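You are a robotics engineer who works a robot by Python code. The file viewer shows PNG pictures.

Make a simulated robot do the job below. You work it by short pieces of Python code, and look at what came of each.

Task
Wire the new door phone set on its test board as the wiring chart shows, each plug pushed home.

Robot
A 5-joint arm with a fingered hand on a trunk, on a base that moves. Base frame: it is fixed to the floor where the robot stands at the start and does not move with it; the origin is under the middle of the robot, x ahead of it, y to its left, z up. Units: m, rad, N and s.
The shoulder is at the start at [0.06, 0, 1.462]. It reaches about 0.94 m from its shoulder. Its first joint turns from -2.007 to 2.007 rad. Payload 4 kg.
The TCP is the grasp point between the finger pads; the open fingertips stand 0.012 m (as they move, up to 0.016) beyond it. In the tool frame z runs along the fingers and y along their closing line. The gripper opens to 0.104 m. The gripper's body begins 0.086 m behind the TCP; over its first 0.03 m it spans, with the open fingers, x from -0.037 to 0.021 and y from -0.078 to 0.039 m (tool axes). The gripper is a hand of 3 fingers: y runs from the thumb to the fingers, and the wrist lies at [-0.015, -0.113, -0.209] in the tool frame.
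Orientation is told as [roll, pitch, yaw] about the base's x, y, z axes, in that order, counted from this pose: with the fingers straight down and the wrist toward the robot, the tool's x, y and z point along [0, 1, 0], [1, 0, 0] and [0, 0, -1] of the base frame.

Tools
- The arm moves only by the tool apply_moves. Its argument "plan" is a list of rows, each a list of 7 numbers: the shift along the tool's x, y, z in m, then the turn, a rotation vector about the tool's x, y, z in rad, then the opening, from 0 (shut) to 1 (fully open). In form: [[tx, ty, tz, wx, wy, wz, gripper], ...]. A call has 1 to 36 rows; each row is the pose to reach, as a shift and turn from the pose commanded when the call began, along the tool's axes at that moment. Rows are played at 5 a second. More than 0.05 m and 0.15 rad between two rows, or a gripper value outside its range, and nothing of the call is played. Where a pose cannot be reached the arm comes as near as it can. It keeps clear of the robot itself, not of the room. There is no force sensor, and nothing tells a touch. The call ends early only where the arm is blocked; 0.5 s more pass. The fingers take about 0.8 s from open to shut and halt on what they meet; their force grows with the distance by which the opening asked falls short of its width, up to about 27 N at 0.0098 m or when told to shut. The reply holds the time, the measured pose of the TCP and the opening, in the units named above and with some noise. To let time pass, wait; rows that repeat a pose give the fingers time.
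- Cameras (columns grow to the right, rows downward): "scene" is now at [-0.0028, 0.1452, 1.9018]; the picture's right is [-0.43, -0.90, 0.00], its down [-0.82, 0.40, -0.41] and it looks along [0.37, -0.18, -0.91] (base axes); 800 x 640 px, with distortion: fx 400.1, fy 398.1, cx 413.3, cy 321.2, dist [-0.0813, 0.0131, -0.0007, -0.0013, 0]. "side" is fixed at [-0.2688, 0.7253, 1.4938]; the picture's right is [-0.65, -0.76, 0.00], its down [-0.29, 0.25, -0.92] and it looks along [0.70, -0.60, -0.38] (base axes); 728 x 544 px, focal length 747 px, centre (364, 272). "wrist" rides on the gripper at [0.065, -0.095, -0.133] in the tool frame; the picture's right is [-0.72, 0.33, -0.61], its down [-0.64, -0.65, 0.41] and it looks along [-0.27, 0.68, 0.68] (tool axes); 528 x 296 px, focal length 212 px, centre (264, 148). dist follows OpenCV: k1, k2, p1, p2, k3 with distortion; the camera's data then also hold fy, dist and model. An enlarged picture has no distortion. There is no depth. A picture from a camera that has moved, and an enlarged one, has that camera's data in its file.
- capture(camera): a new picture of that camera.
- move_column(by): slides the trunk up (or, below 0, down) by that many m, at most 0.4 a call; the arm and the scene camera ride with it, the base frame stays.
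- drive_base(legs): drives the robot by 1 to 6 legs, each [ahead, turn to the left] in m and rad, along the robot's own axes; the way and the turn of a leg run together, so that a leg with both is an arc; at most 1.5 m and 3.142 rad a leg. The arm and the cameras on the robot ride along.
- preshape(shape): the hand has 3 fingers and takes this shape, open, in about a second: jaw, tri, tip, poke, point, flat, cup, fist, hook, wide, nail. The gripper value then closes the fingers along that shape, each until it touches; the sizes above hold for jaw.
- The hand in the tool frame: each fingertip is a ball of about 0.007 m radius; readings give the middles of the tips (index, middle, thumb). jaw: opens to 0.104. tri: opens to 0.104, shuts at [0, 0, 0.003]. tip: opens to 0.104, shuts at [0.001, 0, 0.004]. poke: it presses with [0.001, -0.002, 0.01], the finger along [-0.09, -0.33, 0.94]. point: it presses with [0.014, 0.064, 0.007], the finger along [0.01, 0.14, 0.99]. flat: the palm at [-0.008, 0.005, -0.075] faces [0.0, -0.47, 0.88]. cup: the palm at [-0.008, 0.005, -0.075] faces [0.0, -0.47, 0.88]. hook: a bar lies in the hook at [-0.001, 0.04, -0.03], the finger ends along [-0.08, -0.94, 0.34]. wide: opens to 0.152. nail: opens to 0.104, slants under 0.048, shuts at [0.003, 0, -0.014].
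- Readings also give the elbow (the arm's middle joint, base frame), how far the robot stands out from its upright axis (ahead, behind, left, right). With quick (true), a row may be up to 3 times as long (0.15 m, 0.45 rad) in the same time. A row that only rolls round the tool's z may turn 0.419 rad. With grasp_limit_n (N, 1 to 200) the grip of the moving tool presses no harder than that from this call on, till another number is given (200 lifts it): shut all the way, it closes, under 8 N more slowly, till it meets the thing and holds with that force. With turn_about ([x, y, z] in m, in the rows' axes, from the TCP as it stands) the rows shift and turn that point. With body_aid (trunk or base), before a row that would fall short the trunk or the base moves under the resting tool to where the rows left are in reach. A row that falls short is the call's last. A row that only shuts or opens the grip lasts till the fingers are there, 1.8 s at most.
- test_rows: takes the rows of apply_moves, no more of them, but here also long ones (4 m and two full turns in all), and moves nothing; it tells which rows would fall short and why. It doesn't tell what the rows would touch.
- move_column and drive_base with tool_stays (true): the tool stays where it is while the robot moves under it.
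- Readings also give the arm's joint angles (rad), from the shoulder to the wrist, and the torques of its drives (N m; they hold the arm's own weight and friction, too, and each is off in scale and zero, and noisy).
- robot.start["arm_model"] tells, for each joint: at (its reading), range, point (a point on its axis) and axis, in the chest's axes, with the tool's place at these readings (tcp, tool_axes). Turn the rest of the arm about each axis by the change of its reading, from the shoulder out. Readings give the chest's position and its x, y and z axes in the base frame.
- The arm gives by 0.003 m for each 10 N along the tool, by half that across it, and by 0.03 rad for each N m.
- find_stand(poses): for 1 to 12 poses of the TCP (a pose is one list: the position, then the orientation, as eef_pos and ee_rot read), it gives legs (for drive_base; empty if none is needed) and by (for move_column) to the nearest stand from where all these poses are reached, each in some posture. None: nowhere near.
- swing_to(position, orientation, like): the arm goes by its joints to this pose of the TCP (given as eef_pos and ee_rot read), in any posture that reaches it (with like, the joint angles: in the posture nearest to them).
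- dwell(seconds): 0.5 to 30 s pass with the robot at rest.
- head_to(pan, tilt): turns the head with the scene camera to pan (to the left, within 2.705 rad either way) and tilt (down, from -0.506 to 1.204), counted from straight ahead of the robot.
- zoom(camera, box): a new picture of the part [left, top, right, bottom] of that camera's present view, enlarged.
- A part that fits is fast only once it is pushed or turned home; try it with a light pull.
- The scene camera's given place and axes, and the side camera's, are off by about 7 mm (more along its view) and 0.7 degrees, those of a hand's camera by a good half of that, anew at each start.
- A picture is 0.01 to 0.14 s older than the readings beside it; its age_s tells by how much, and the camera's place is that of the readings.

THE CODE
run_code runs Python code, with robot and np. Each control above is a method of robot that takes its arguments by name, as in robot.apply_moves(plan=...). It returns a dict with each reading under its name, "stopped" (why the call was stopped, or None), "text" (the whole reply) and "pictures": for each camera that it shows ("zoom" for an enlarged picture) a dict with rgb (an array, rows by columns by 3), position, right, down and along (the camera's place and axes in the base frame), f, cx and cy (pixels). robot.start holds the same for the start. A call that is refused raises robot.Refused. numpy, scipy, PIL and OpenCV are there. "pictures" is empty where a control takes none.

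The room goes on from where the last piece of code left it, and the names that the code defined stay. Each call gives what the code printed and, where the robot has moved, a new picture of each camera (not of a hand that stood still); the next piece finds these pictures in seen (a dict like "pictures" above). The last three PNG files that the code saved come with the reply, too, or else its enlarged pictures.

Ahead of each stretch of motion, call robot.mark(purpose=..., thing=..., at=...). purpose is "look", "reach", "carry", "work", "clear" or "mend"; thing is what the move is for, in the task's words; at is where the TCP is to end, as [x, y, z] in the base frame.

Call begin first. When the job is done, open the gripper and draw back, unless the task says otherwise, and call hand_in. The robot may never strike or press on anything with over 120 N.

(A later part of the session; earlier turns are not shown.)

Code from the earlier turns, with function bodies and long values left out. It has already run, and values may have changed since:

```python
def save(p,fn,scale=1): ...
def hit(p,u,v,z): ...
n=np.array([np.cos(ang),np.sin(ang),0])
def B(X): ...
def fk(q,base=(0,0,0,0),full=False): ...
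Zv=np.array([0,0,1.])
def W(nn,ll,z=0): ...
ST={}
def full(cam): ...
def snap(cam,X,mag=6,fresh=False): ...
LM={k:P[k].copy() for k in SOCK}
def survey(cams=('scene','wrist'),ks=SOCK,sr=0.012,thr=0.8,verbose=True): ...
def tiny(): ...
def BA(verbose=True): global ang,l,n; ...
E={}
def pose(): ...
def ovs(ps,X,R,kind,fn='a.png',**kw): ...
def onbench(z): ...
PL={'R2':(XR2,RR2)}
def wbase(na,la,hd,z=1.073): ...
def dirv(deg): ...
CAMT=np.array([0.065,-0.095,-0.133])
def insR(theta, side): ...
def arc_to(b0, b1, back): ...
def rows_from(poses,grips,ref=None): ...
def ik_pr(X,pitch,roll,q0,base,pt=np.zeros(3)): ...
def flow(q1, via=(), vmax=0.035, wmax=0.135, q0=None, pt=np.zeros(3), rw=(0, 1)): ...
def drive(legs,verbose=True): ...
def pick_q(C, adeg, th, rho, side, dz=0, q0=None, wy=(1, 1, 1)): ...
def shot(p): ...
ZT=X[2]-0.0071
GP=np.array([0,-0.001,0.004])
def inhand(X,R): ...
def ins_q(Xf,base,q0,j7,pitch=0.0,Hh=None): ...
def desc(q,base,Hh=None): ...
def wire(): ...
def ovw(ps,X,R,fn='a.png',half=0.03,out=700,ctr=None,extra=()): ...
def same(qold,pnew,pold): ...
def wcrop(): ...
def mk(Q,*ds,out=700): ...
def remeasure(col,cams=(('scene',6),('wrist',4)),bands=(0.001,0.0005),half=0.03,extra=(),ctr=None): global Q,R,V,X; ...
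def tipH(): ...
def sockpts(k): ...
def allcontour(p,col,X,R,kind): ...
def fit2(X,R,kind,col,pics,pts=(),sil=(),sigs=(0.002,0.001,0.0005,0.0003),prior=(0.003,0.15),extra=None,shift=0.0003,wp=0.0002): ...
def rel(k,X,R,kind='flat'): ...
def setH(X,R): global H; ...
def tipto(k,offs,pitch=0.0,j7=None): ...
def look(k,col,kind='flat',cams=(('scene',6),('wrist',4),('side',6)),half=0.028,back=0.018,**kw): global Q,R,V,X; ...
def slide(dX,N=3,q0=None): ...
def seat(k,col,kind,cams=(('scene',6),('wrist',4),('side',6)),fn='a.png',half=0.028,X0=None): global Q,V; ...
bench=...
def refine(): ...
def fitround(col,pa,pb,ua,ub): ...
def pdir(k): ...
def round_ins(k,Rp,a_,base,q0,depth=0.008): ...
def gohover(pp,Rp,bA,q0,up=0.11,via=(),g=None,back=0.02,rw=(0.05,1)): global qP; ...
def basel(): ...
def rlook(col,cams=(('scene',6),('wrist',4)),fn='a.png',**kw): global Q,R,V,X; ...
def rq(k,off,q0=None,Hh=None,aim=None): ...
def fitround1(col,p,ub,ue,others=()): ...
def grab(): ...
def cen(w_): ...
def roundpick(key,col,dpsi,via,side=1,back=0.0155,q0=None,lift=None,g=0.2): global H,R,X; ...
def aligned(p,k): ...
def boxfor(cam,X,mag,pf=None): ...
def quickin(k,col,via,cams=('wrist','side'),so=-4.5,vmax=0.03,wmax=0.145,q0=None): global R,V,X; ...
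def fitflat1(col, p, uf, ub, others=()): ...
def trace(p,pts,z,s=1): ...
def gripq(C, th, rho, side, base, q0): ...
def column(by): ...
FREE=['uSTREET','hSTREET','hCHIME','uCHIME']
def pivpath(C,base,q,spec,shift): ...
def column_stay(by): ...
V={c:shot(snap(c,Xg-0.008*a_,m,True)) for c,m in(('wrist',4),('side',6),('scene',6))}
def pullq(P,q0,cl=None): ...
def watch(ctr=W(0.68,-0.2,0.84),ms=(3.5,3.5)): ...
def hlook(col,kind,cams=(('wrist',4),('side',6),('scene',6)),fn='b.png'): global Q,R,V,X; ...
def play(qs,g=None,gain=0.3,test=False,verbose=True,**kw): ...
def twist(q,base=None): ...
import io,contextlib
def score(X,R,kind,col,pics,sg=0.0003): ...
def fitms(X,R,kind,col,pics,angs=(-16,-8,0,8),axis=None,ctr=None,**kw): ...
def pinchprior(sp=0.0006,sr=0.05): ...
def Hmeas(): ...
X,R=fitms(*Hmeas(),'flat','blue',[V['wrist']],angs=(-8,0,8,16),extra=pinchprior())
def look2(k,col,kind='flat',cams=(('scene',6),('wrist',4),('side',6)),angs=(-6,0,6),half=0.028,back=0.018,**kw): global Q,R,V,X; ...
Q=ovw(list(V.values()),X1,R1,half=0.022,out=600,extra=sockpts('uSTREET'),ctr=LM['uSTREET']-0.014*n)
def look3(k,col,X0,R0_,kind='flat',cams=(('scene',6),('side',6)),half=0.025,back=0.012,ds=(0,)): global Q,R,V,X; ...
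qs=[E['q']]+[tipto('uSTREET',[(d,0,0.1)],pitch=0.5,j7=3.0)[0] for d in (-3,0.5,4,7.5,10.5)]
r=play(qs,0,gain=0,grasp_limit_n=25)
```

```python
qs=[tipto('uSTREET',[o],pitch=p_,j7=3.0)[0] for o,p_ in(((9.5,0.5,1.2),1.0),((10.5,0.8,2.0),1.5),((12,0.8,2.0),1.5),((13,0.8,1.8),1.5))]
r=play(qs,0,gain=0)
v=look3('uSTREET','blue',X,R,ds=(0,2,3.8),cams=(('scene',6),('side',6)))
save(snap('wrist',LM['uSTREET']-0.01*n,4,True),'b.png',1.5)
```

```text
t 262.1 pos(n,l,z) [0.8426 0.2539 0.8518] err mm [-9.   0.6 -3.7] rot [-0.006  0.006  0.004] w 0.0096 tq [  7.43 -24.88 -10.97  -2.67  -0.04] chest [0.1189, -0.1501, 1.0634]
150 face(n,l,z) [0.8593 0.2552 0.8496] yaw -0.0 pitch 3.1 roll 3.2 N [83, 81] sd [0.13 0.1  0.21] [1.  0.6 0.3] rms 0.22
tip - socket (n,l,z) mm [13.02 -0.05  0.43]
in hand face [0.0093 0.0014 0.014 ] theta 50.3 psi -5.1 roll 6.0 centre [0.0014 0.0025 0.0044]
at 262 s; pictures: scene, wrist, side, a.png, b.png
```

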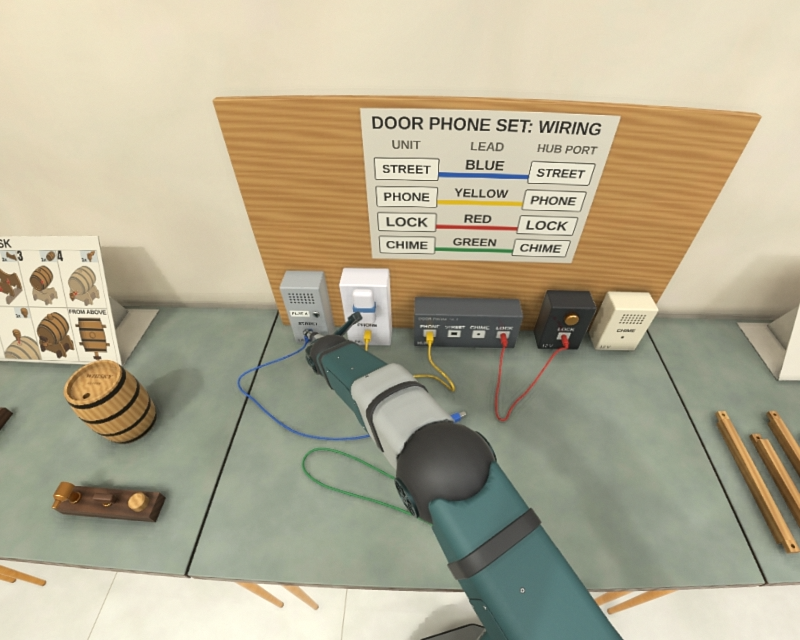

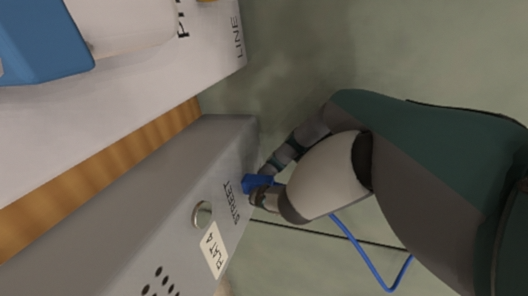

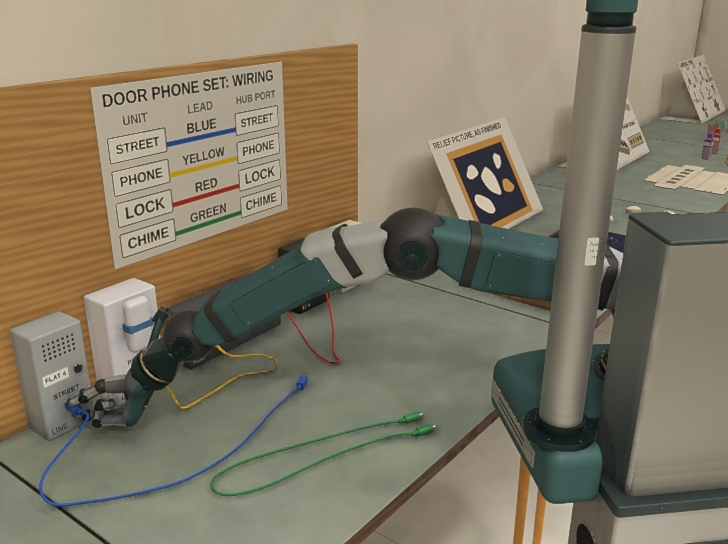

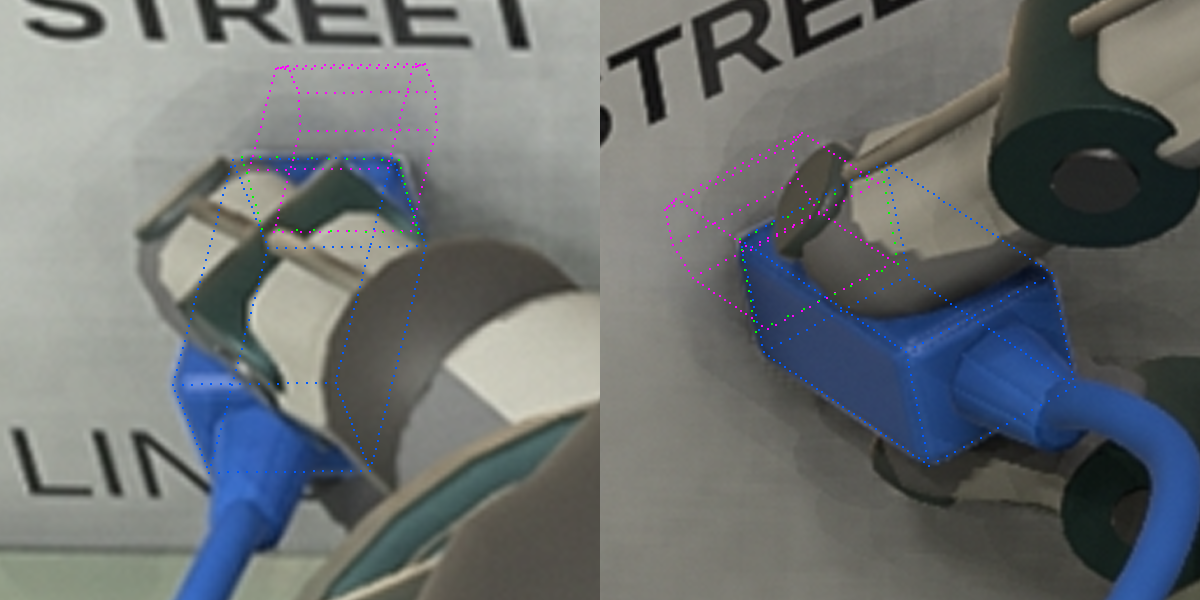

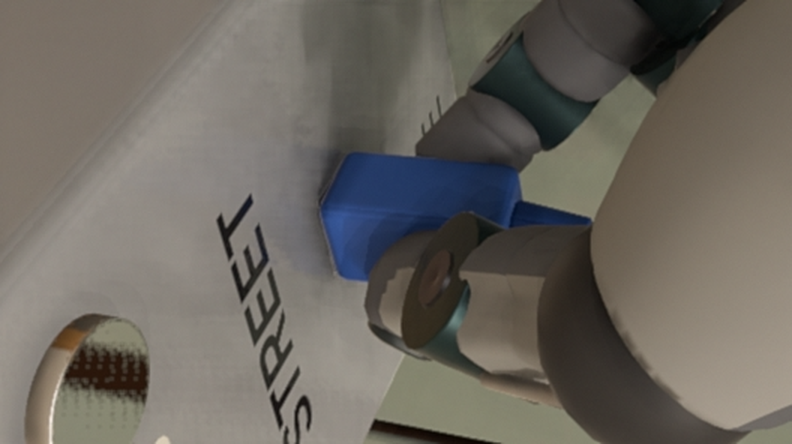

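```python
robot.mark(purpose='work',thing='blue plug in the STREET unit: light pull',at=[float(x) for x in ST['p']-0.002*n])
qs=[tipto('uSTREET',[(d,0.5,1.6)],pitch=1.5,j7=3.0)[0] for d in(9.5,6,3.5,2.5)]
r=play(qs,0,gain=0)
v=look3('uSTREET','blue',X,R,ds=(0,-1.5),cams=(('scene',6),('side',6)))
sd_=shot(full('side'));cB=hit(sd_,302,383,ZT+0.007);print(B(cB))
pa=shot(snap('scene',cB,6));pb=shot(snap('side',cB,6));save(np.hstack([pa['rgb'][48:592],pb['rgb']]),'b.png')
```

```text
t 263.1 pos(n,l,z) [0.8403 0.2529 0.8518] err mm [-0.9 -0.  -3.5] rot [-0.     0.005 -0.   ] w 0.009 tq [  0.71 -22.81  -6.6   -0.71  -0.16] chest [0.1226, -0.1488, 1.063]
137 face(n,l,z) [0.8593 0.2551 0.85  ] yaw 0.8 pitch 2.2 roll 3.3 N [93, 67] sd [0.13 0.11 0.2 ] [1.1 0.5 0.3] rms 0.24
tip - socket (n,l,z) mm [13.04  0.05  0.65]
in hand face [0.0102 0.0008 0.0163] theta 51.1 psi -4.2 roll 5.5 centre [0.0023 0.0017 0.0066]
[ 0.662 -0.07   0.808]
at 263 s; pictures: scene, wrist, side, a.png, b.png
```

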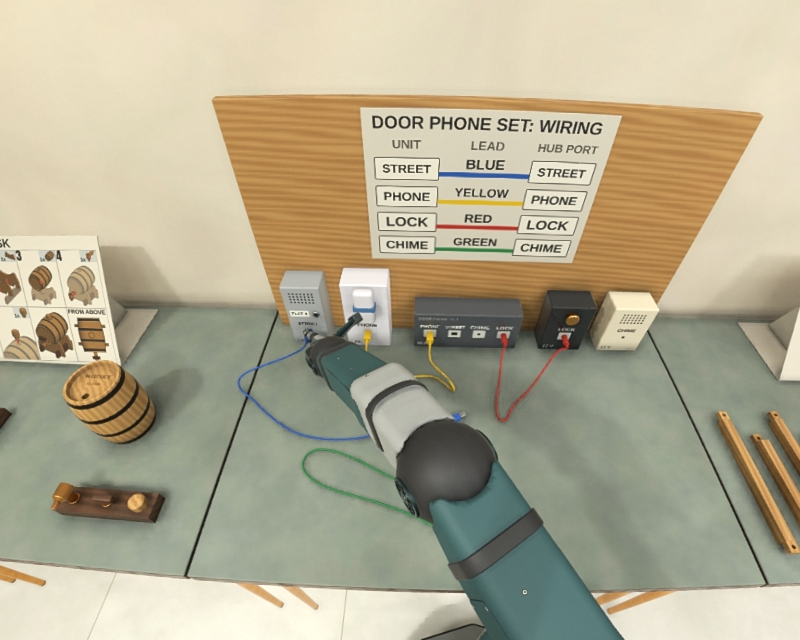

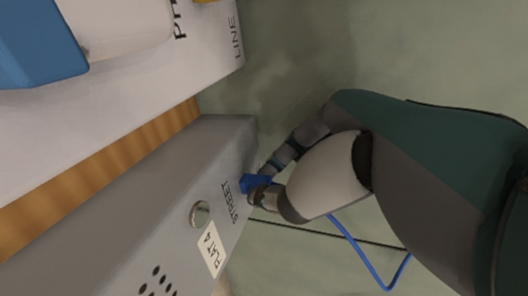

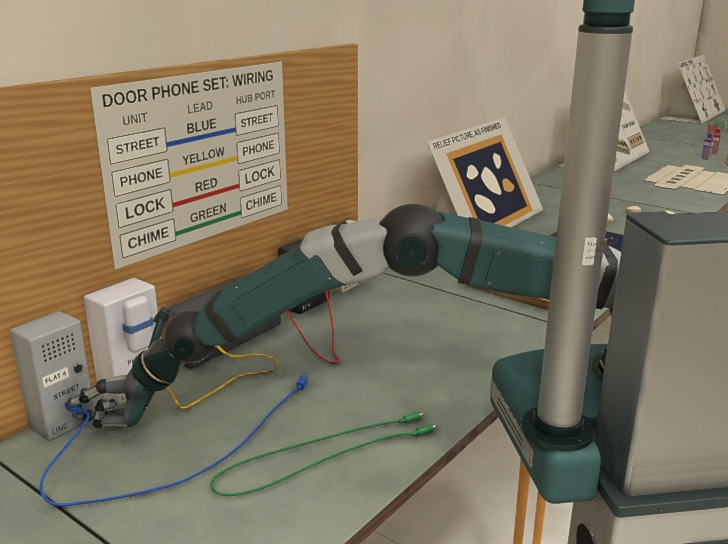

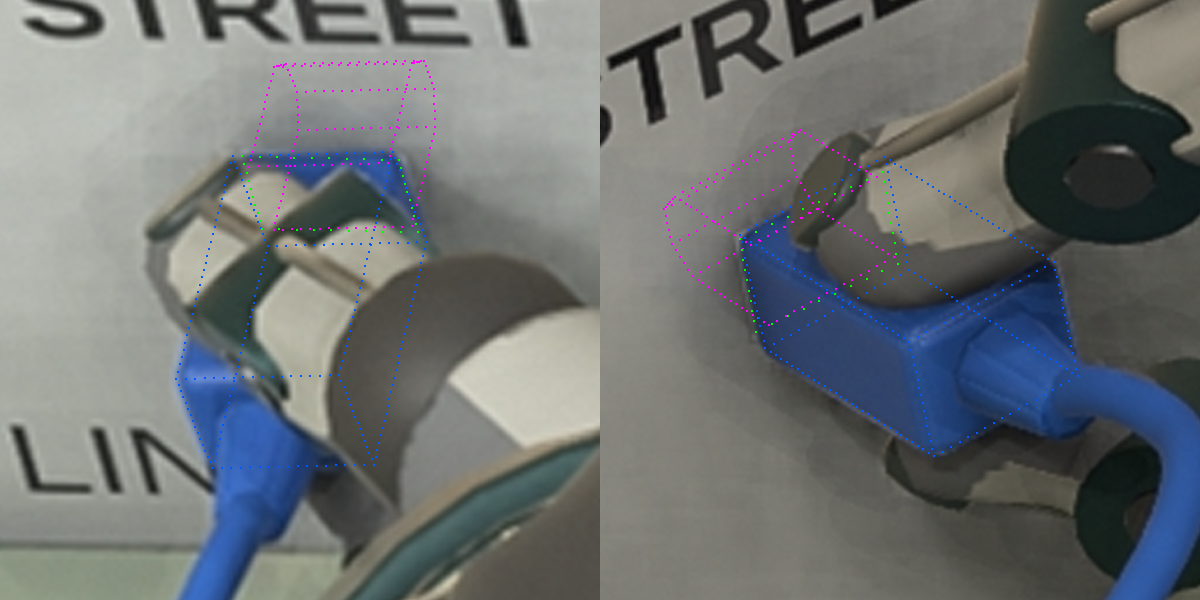

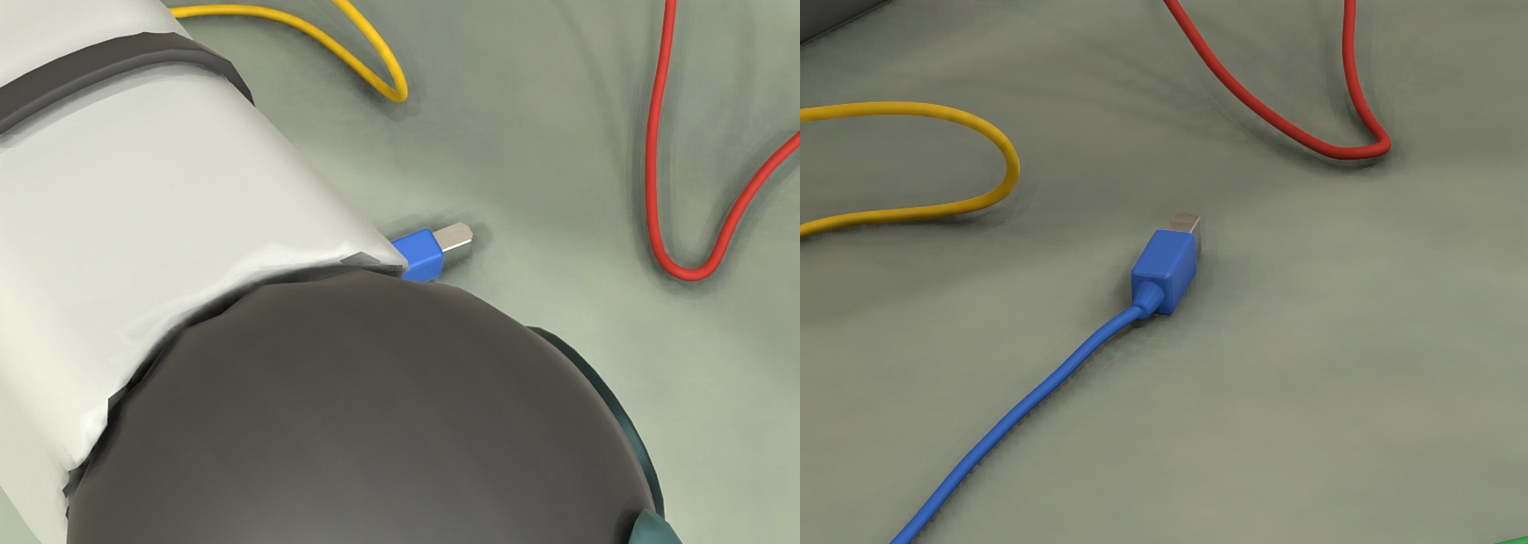

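```python
PL['B1']=fitflat1('blue',pb,(376,232),(352,278),[pa])
ovw([pa,pb],*PL['B1'],'a.png',half=0.03,out=500)
X,R=PL['B1'];C=X-0.016*R[:,0];C[2]=ZT+0.0083
for la in(0.25,0.28,0.31):
  bA=wbase(0.087,la,-90,1.063)
  for th,rho in((55,-3),(58,0),(61,2)):
    q,e,d_=gripq(C,th,rho,-1,bA,np.array([-1.1,1.0,1.6,-0.6,-1.1]));p_,R_=fk(q,bA);a_=dirv(d_)
    Hh=dict(p=R_.T@(C+0.016*a_-p_-[0,0,0.0012]),R=R_.T@np.c_[a_,Zv,np.cross(a_,Zv)])
    qI,e2=ins_q(LM['hSTREET'],bA,np.array([-1.2,1.0,1.0,0.3,-3.0]),-3.0,3,Hh)
    print(la,th,rho,'pick dir',round(d_,1),'cam',B(p_+R_@CAMT),round(e,4),round(e2,4),desc(qI,bA,Hh))
```

```text
face(n,l,z) [ 0.669  -0.0832  0.8075] yaw -65.8 pitch 0.8 roll 88.8 N [129, 200] sd [0.11 0.06 0.14] [0.5 0.3 0.5] rms 0.22
0.25 55 -3 pick dir -65.3 cam [0.514 0.028 0.83 ] 0.0 0.0 {'yaw': 11.8, 'pitch': 3.0, 'roll': 2.7, 'reach': 0.6, 'q': array([-1.255,  1.075,  1.286, -0.135, -3.   ])}
0.25 58 0 pick dir -63.0 cam [0.51  0.023 0.827] 0.0 0.0 {'yaw': 8.9, 'pitch': 3.0, 'roll': 5.7, 'reach': 0.599, 'q': array([-1.256,  1.075,  1.291, -0.146, -3.   ])}
0.25 61 2 pick dir -61.3 cam [0.508 0.019 0.822] 0.0 0.0 {'yaw': 6.0, 'pitch': 3.0, 'roll': 7.7, 'reach': 0.599, 'q': array([-1.257,  1.075,  1.295, -0.156, -3.   ])}
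0.28 55 -3 pick dir -67.8 cam [0.518 0.034 0.83 ] 0.0 0.0 {'yaw': 9.8, 'pitch': 3.0, 'roll': 2.7, 'reach': 0.61, 'q': array([-1.22 ,  1.103,  1.227, -0.104, -3.   ])}
0.28 58 0 pick dir -65.5 cam [0.514 0.03  0.827] 0.0 0.0 {'yaw': 6.9, 'pitch': 3.0, 'roll': 5.7, 'reach': 0.61, 'q': array([-1.221,  1.102,  1.232, -0.115, -3.   ])}
0.28 61 2 pick dir -63.8 cam [0.512 0.026 0.822] 0.0 0.0 {'yaw': 4.0, 'pitch': 3.0, 'roll': 7.7, 'reach': 0.609, 'q': array([-1.222,  1.102,  1.237, -0.125, -3.   ])}
0.31 55 -3 pick dir -70.2 cam [0.522 0.04  0.83 ] 0.0 0.0 {'yaw': 7.9, 'pitch': 3.0, 'roll': 2.7, 'reach': 0.621, 'q': array([-1.187,  1.135,  1.16 , -0.068, -3.   ])}
0.31 58 0 pick dir -67.9 cam [0.519 0.036 0.827] 0.0 0.0 {'yaw': 5.0, 'pitch': 3.0, 'roll': 5.7, 'reach': 0.621, 'q': array([-1.188,  1.134,  1.165, -0.079, -3.   ])}
0.31 61 2 pick dir -66.2 cam [0.516 0.032 0.822] 0.0 0.0 {'yaw': 2.1, 'pitch': 3.0, 'roll': 7.7, 'reach': 0.62, 'q': array([-1.188,  1.134,  1.17 , -0.089, -3.   ])}
at 263 s; pictures: a.png
```

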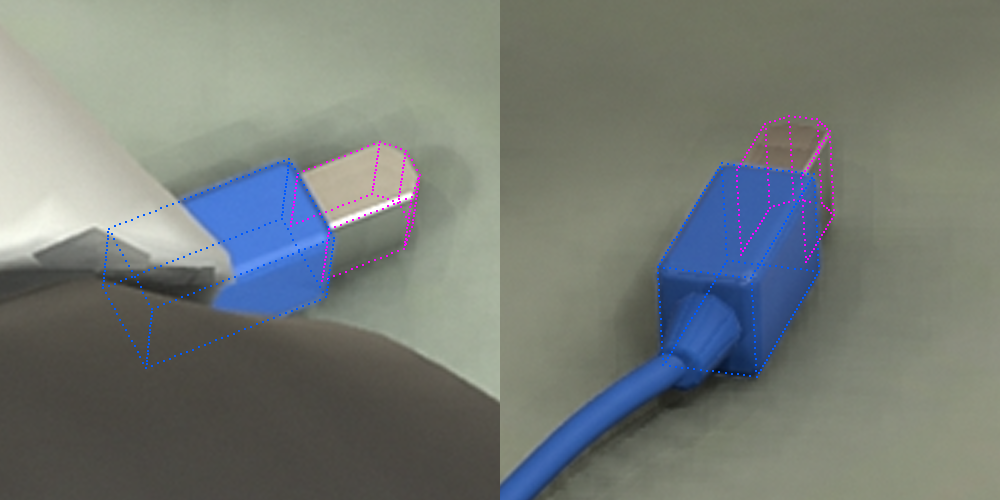

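```python
E['base']=ST['base'].copy()
pp_,RR_=pose()
bA=wbase(0.087,0.315,-90,1.063)
qP,e,d_=gripq(C,58,0,-1,bA,np.array([-1.1,1.0,1.6,-0.6,-1.1]))
dP=dirv(-26)
qT,e=ik_pr(C-0.07*dP+[0,0,0.17],2.05,0.7,qP,bA,GP);print(qT,e,B(fk(qT,E['base'])[0]))
qs=[E['q']]+flow(qT,[pp_-0.11*RR_[:,2]+W(0,-0.025,0.005),W(0.72,0.13,0.95)],vmax=0.035,wmax=0.138,rw=(0.25,1))
for q in qs: p_,R_,J=fk(q,E['base'],True);print(B(p_),B(p_+R_@CAMT),B(p_+R_@np.array([0,0.05,-0.06])))
print(len(qs),play(qs,0.25,test=True).split('\n')[0]);tiny()
```

```text
[-0.99    0.3379  2.173  -0.4608  0.7   ] 1.4361067398828771e-10 [ 0.701 -0.049  0.983]
[0.844 0.253 0.854] [0.785 0.135 0.971] [0.796 0.208 0.812]
[0.836 0.243 0.856] [0.776 0.126 0.973] [0.788 0.199 0.814]
[0.814 0.221 0.863] [0.754 0.103 0.98 ] [0.766 0.176 0.821]
[0.794 0.198 0.874] [0.732 0.082 0.99 ] [0.745 0.154 0.831]
[0.783 0.185 0.881] [0.722 0.071 1.001] [0.738 0.136 0.839]
[0.775 0.175 0.887] [0.715 0.066 1.011] [0.737 0.12  0.846]
[0.768 0.165 0.893] [0.707 0.061 1.021] [0.737 0.105 0.854]
[0.761 0.155 0.899] [0.699 0.057 1.031] [0.737 0.09  0.864]
[0.754 0.145 0.906] [0.691 0.053 1.042] [0.737 0.076 0.875]
[0.748 0.135 0.913] [0.682 0.05  1.052] [0.738 0.062 0.886]
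[0.742 0.124 0.919] [0.672 0.046 1.061] [0.738 0.048 0.899]
[0.737 0.112 0.926] [0.663 0.043 1.07 ] [0.739 0.035 0.913]
[0.732 0.099 0.933] [0.652 0.039 1.078] [0.739 0.022 0.927]
[0.727 0.086 0.94 ] [0.642 0.035 1.085] [0.739 0.009 0.941]
[0.723 0.072 0.946] [0.632 0.03  1.091] [ 0.738 -0.004  0.956]
[0.718 0.057 0.953] [0.621 0.024 1.096] [ 0.737 -0.017  0.971]
[0.715 0.04  0.959] [0.611 0.017 1.099] [ 0.735 -0.03   0.986]
[0.711 0.022 0.965] [0.6   0.008 1.101] [ 0.733 -0.044  1.   ]
[0.708 0.003 0.971] [ 0.591 -0.001  1.102] [ 0.731 -0.058  1.014]
[ 0.705 -0.018  0.976] [ 0.581 -0.012  1.101] [ 0.727 -0.073  1.026]
[ 0.702 -0.04   0.981] [ 0.573 -0.025  1.099] [ 0.724 -0.088  1.038]
[ 0.701 -0.049  0.983] [ 0.569 -0.031  1.098] [ 0.722 -0.095  1.042]
22 every row is in reach
at 263 s; pictures: scene, wrist, side, t.png
```

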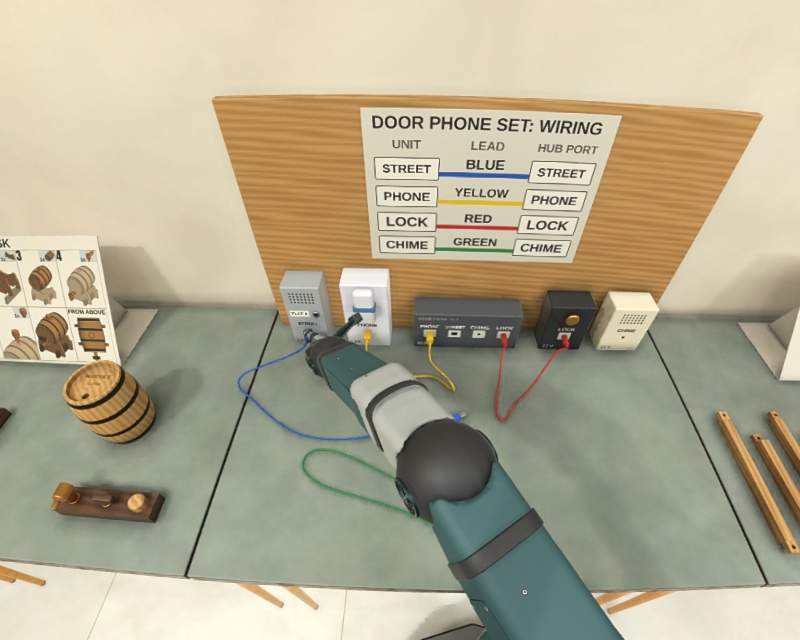

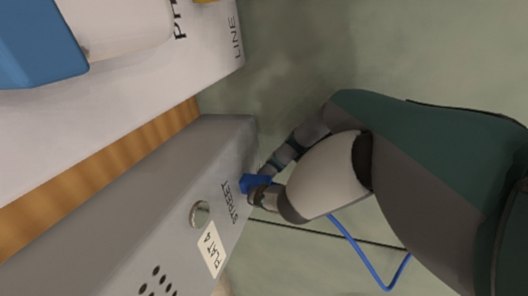

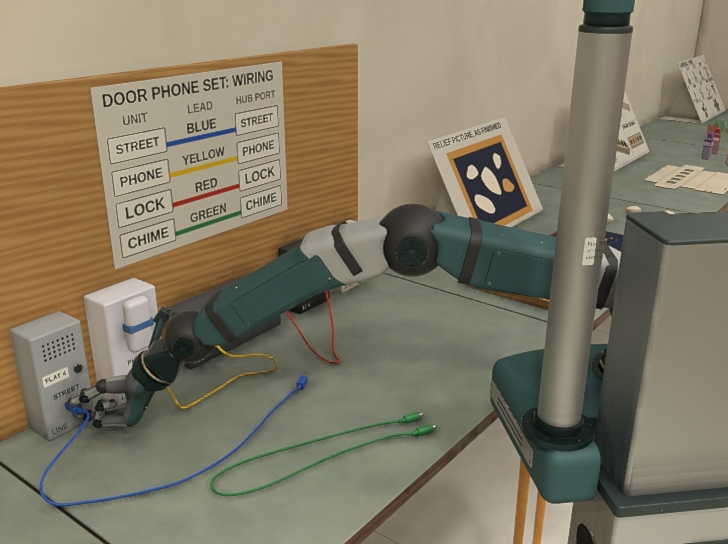

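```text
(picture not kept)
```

```python
qs=[E['q']]+flow(qT,[pp_-0.10*RR_[:,2]+W(0,-0.025,0.015),W(0.72,0.13,0.97)],vmax=0.035,wmax=0.138,rw=(0.25,1))
robot.mark(purpose='clear',thing='blue plug in the STREET unit',at=[float(x) for x in fk(qT,E['base'])[0]])
r=play(qs,0.24,gain=0.3)
robot.mark(purpose='reach',thing='second blue plug',at=[float(x) for x in C])
na_,la_,hd_=basel();print(na_,la_,hd_)
r=drive([[0,np.radians(-89.6-hd_)]])
na_,la_,hd_=basel()
L_=0.315-la_;want=np.arcsin((na_-0.087)/L_)-np.pi/2;print('need heading',np.degrees(want),'have',hd_)
tiny()
```

```text
t 268.4 pos(n,l,z) [ 0.6961 -0.0496  0.9802] err mm [-4.7 -0.3 -2.4] rot [-0.001  0.002  0.001] w 0.0269 tq [  0.24 -12.35  -5.53  -0.82  -0.05] chest [0.1222, -0.1492, 1.063]
0.09142677397861268 -0.16974494101405105 -44.08033355182898
t 270.8 base(n,l) 0.09115302197408628 -0.17009857902108336 hd -87.36318723858693 stopped None [0.405, 0.286, 0.53, 0.326] [] w 0.0269
need heading -89.50947385036237 have -87.36318723858693
at 271 s; pictures: scene, wrist, side, t.png
```

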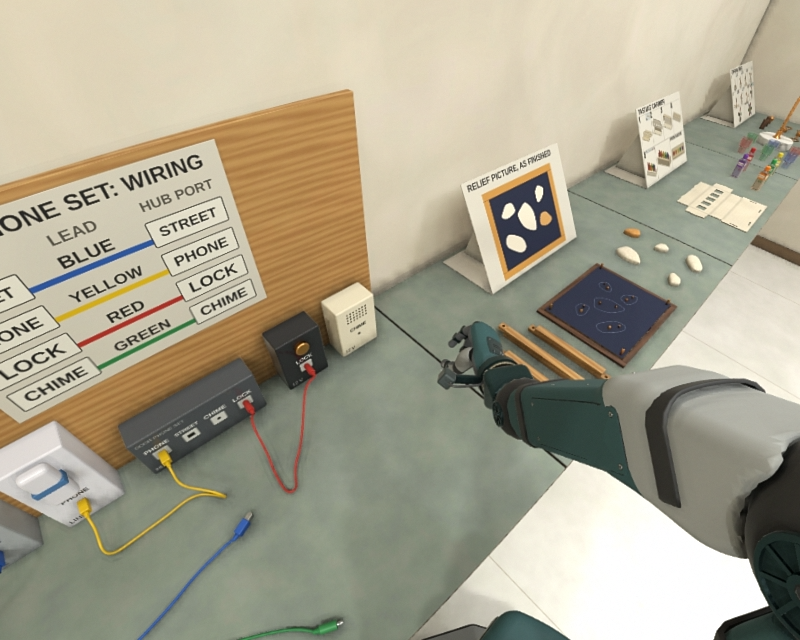

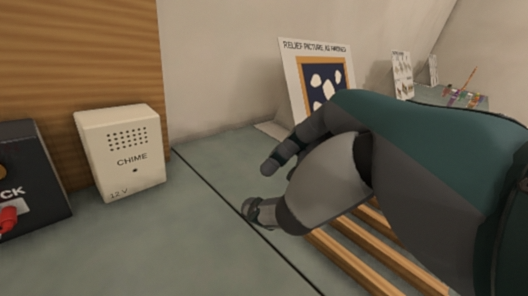

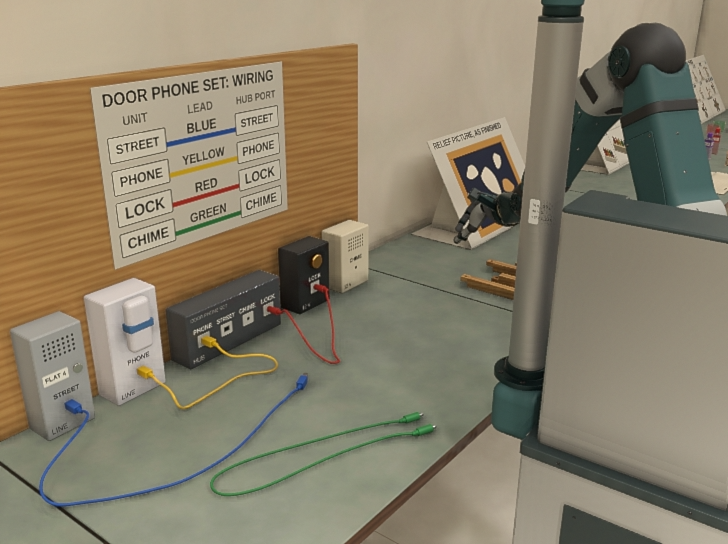

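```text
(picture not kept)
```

```python
r=drive([[-0.1,np.radians(-2.5)],[-0.385,0]])
FREE[:]=['hSTREET','hCHIME','uCHIME']
survey(('scene','wrist'),sr=0.008);BA(False)
X,R=PL['B1']
V={c:snap(c,X-0.005*R[:,0],m,True) for c,m in(('scene',6),('wrist',4),('side',6))};V={c:shot(p) for c,p in V.items() if p is not None}
X,R=fit2(X,R,'flat','blue',list(V.values()),extra=bench('flat'));PL['B1']=(X,R)
ovw(list(V.values()),X,R,'a.png',half=0.035,out=600)
print(ST['p']-pose()[0])
```

```text
t 274.1 base(n,l) 0.08627169186645571 0.3334001127511797 hd -89.72360383958136 stopped None [0.406, 0.286, 0.53, 0.326] [] w 0.0269
scene hSTREET:0.98(-0.1,-0.2) hCHIME:0.98(-0.2,-0.4) uCHIME:0.96(-0.1,-0.1)
wrist hSTREET:0.98(0.1,-0.5) hCHIME:0.98(0.1,-0.5) uCHIME:0.85(-0.3,-0.5)
face(n,l,z) [ 0.6684 -0.0828  0.8076] yaw -65.9 pitch 1.3 roll 88.1 N [81, 159] sd [0.31 0.26 0.46] [0.5 0.3 0.9] rms 0.34
[-0.0009 -0.0017 -0.0016]
at 274 s; pictures: scene, wrist, side, a.png
```

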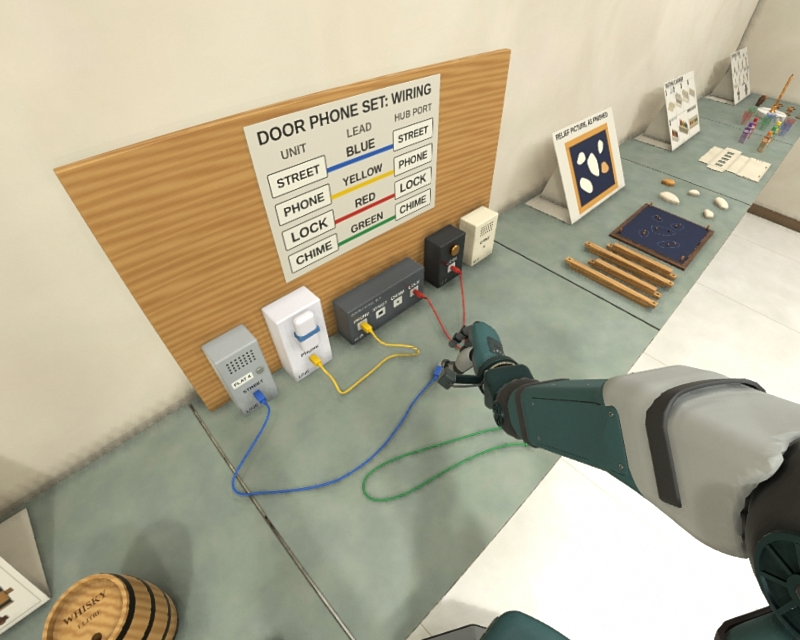

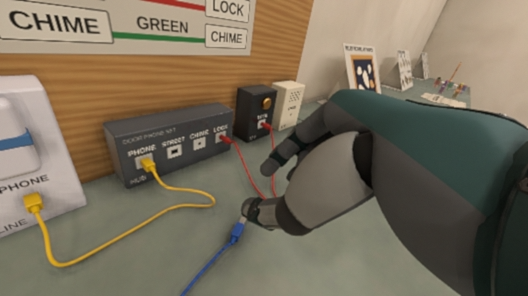

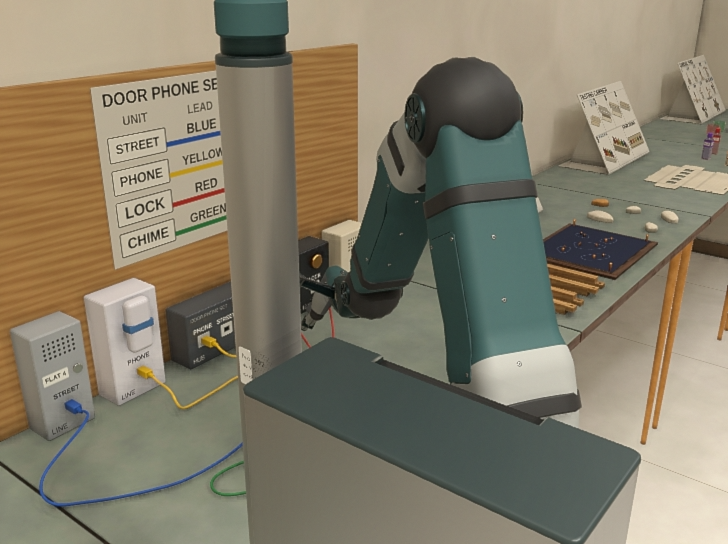

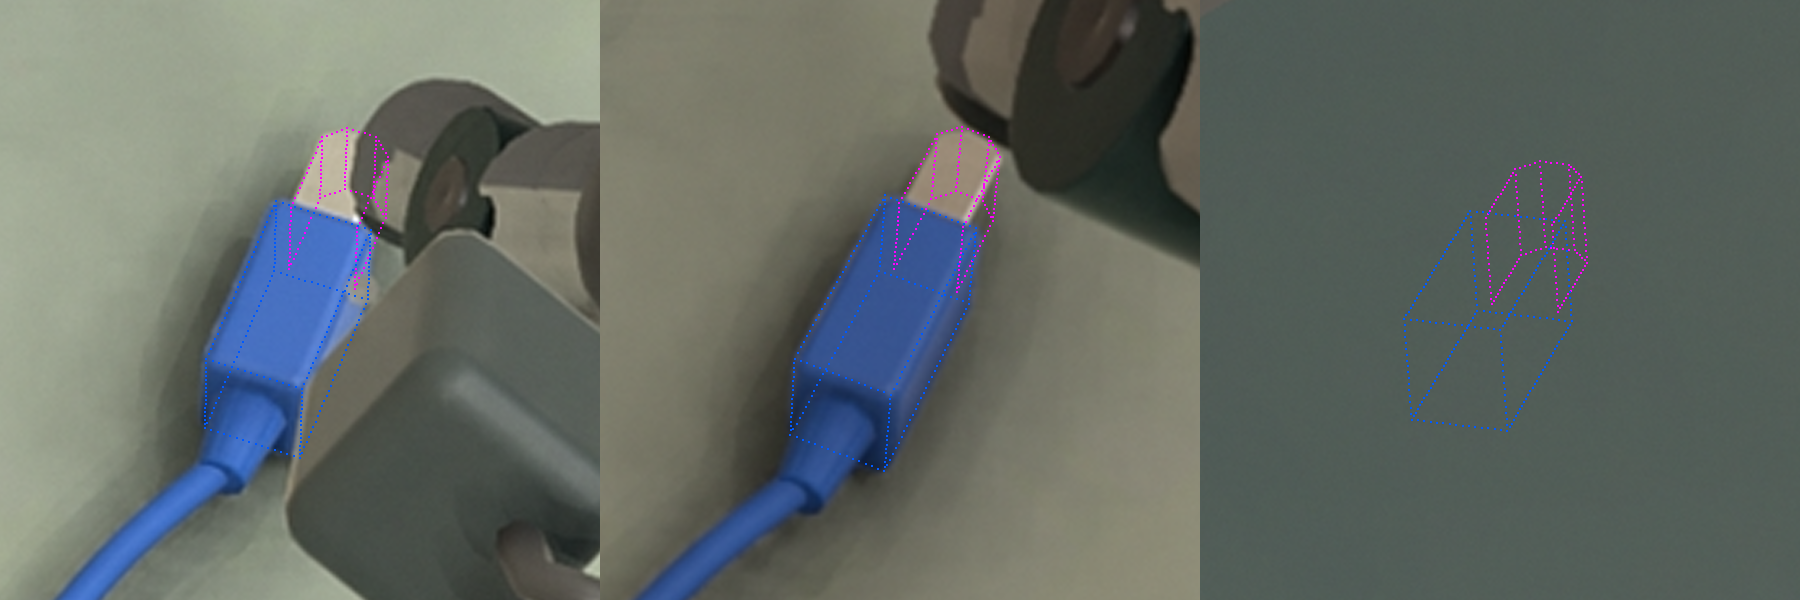

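```python
C=X-0.0165*R[:,0]-0.0015*np.cross(Zv,R[:,0]);C[2]=ZT+0.0092
qP,e,d_=gripq(C,58,0.5,-1,E['base'],np.array([-1.1,1.0,1.6,-0.6,-1.1]));print(qP,e,d_)
qs=flow(qP,[C+[0,0,0.15]-0.02*dirv(-30),C+[0,0,0.06]],pt=GP,vmax=0.03,wmax=0.138,rw=(0,0.75))
print(len(qs),'min cam z',min((lambda p,R:(p+R@CAMT)[2])(*fk(q,E['base'])) for q in qs))
t=play(qs,0.24,test=True);assert t.startswith('every'),t
r=play(qs,0.24,gain=0.3)
survey(('wrist','scene'),sr=0.006);BA(False)
V={c:shot(snap(c,C,m,True)) for c,m in(('wrist',4),('scene',6))}
X,R=fit2(*PL['B1'],'flat','blue',list(V.values()),extra=bench('flat'));inhand(X,R)
print('GP in plug frame',R.T@(ST['p']+ST['R']@GP-X))
ovw(list(V.values()),X,R,'a.png',half=0.035,out=600)
```

```text
[-1.0751  0.8928  1.8373 -0.7167 -1.2183] 6.064925992875189e-09 -69.57732252008078
18 min cam z 0.8284593079613243
t 278.1 pos(n,l,z) [ 0.658  -0.0641  0.81  ] err mm [-2.1  0.7 -2.3] rot [-0.001  0.006  0.002] w 0.0269 tq [  0.19 -18.15  -3.71  -0.9   -0.04] chest [0.02, 0.344, 1.0633]
wrist hSTREET:0.08(-7.8,3.5) hCHIME:0.22(-8.0,1.6) uCHIME:0.95(2.0,-1.3)
scene hSTREET:0.98(-0.1,-0.2) hCHIME:0.98(-0.1,-0.4) uCHIME:0.96(0.0,-0.1)
face(n,l,z) [ 0.6685 -0.0825  0.8079] yaw -65.7 pitch 0.1 roll 88.3 N [64, 133] sd [0.11 0.1  0.13] [0.6 0.5 0.4] rms 0.24
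in hand face [-0.0094  0.0035  0.0188] theta 57.7 psi 3.7 roll 0.9 centre [-0.0027  0.0026  0.0083]
GP in plug frame [-0.0178 -0.0001  0.0033]
at 278 s; pictures: scene, wrist, side, a.png
```

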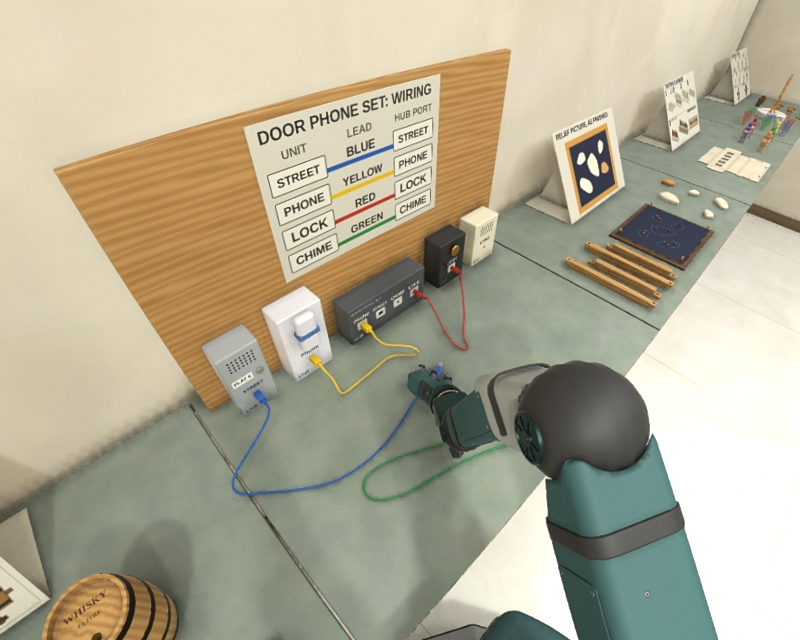

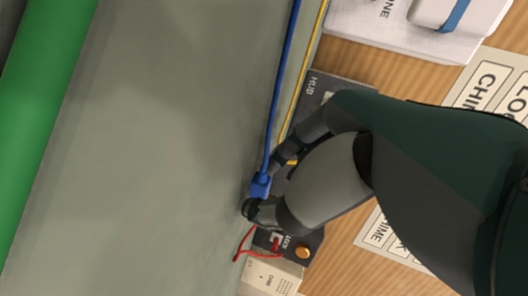

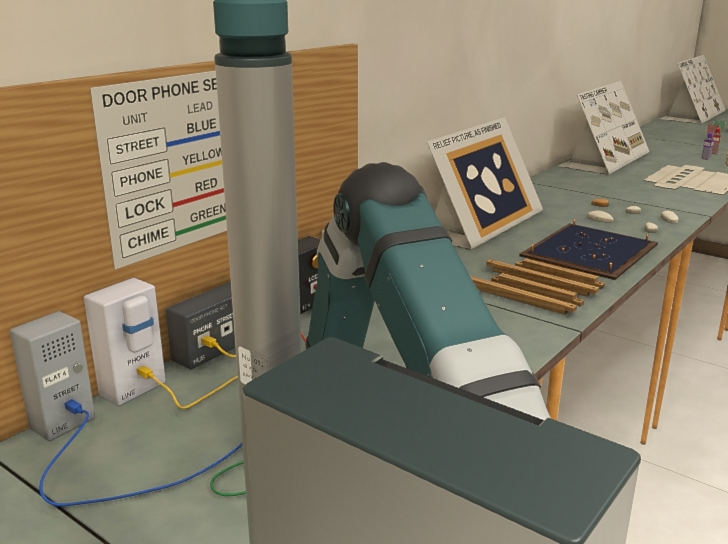

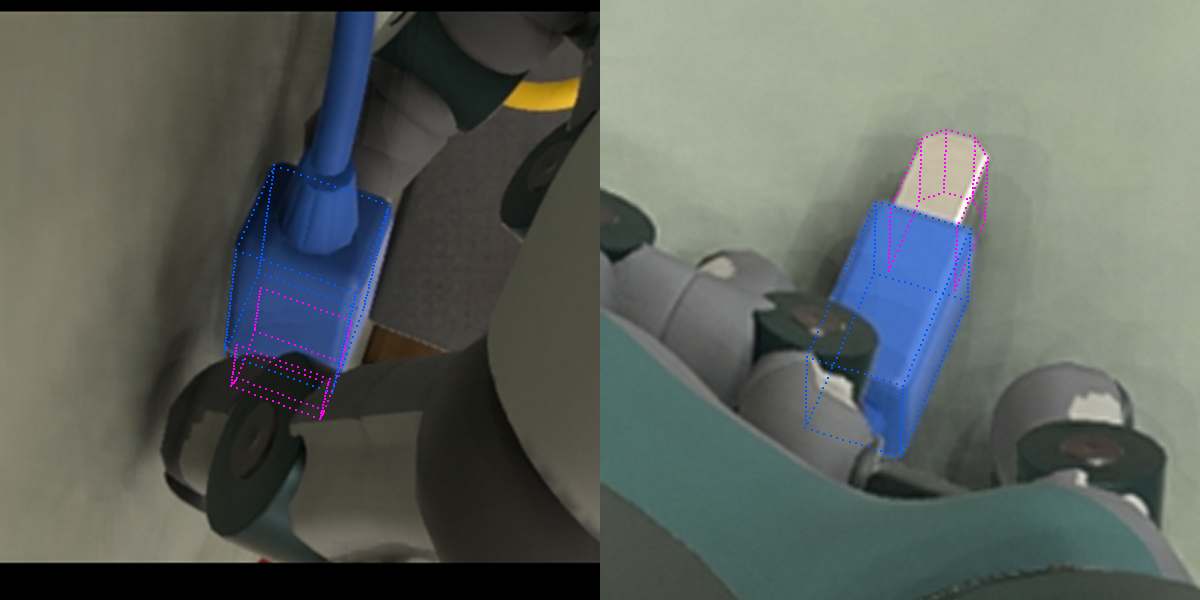

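```python
q1=slide(0.001*R[:,0]+[0,0,0.0006],1)[0]
qs=[q1,q1,q1]+slide(W(0.004,-0.002,0.03),3,q1)
robot.mark(purpose='carry',thing='second blue plug to the hub STREET port',at=[float(x) for x in LM['hSTREET']-0.035*n])
Xp,Rp_=X.copy(),R.copy();pp_,RR_=ST['p'].copy(),ST['R'].copy()
r=play(qs,[0.24,0,0,0,0,0],gain=0.3,grasp_limit_n=12)
H=dict(p=RR_.T@(Xp-pp_)-np.array([0,0.0036,0.001]),R=RR_.T@Rp_)
survey(('wrist','scene'),sr=0.006,verbose=False);BA(False)
X,R=Hmeas();V={c:shot(snap(c,X,m,True)) for c,m in(('wrist',4),('scene',6))}
X,R=fitms(X,R,'flat','blue',list(V.values()),angs=(-5,0,5));inhand(X,R)
ovw(list(V.values()),X,R,'a.png',half=0.03,out=700)
setH(X,R)
for pit in(0,3,5):
    qI,e=ins_q(LM['hSTREET'],E['base'],np.array([-1.2,1.0,1.0,0.3,-3.0]),-3.0,pit,tipH());print(pit,round(e,4),desc(qI,E['base']),'hand pitch',np.degrees(qI[1:4].sum()-np.pi/2).round(1))
```

```text
t 280.6 pos(n,l,z) [ 0.6635 -0.0663  0.842 ] err mm [-0.3  1.2 -0.2] rot [-0.     0.004  0.003] w 0.0066 tq [  0.95 -17.97  -4.2   -0.87  -0.14] chest [0.02, 0.344, 1.0633]
-5 138 face(n,l,z) [ 0.6678 -0.0849  0.8384] yaw -69.6 pitch 1.8 roll 84.5 N [54, 78] sd [0.2  0.19 0.43] [1.4 1.  1.2] rms 0.22
0 137 face(n,l,z) [ 0.6679 -0.0852  0.8378] yaw -70.8 pitch 0.7 roll 84.1 N [55, 73] sd [0.2  0.23 0.3 ] [0.9 2.4 0.9] rms 0.19
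5 122 face(n,l,z) [ 0.6678 -0.0853  0.8379] yaw -72.4 pitch 1.0 roll 84.6 N [54, 62] sd [0.21 0.25 0.36] [1.2 2.2 1. ] rms 0.22
in hand face [-0.007  -0.0025  0.018 ] theta 56.1 psi -0.1 roll 4.4 centre [ 0.     -0.0025  0.0076]
0 0.0 {'yaw': 5.0, 'pitch': 0.0, 'roll': 2.8, 'reach': 0.626, 'q': array([-1.151,  1.129,  1.134,  0.021, -3.   ])} hand pitch 40.9
3 0.0 {'yaw': 5.0, 'pitch': 3.0, 'roll': 1.2, 'reach': 0.62, 'q': array([-1.151,  1.136,  1.166, -0.078, -3.   ])} hand pitch 37.4
5 0.0 {'yaw': 5.1, 'pitch': 5.0, 'roll': 0.1, 'reach': 0.618, 'q': array([-1.151,  1.144,  1.183, -0.142, -3.   ])} hand pitch 35.2
at 281 s; pictures: scene, wrist, side, a.png
```

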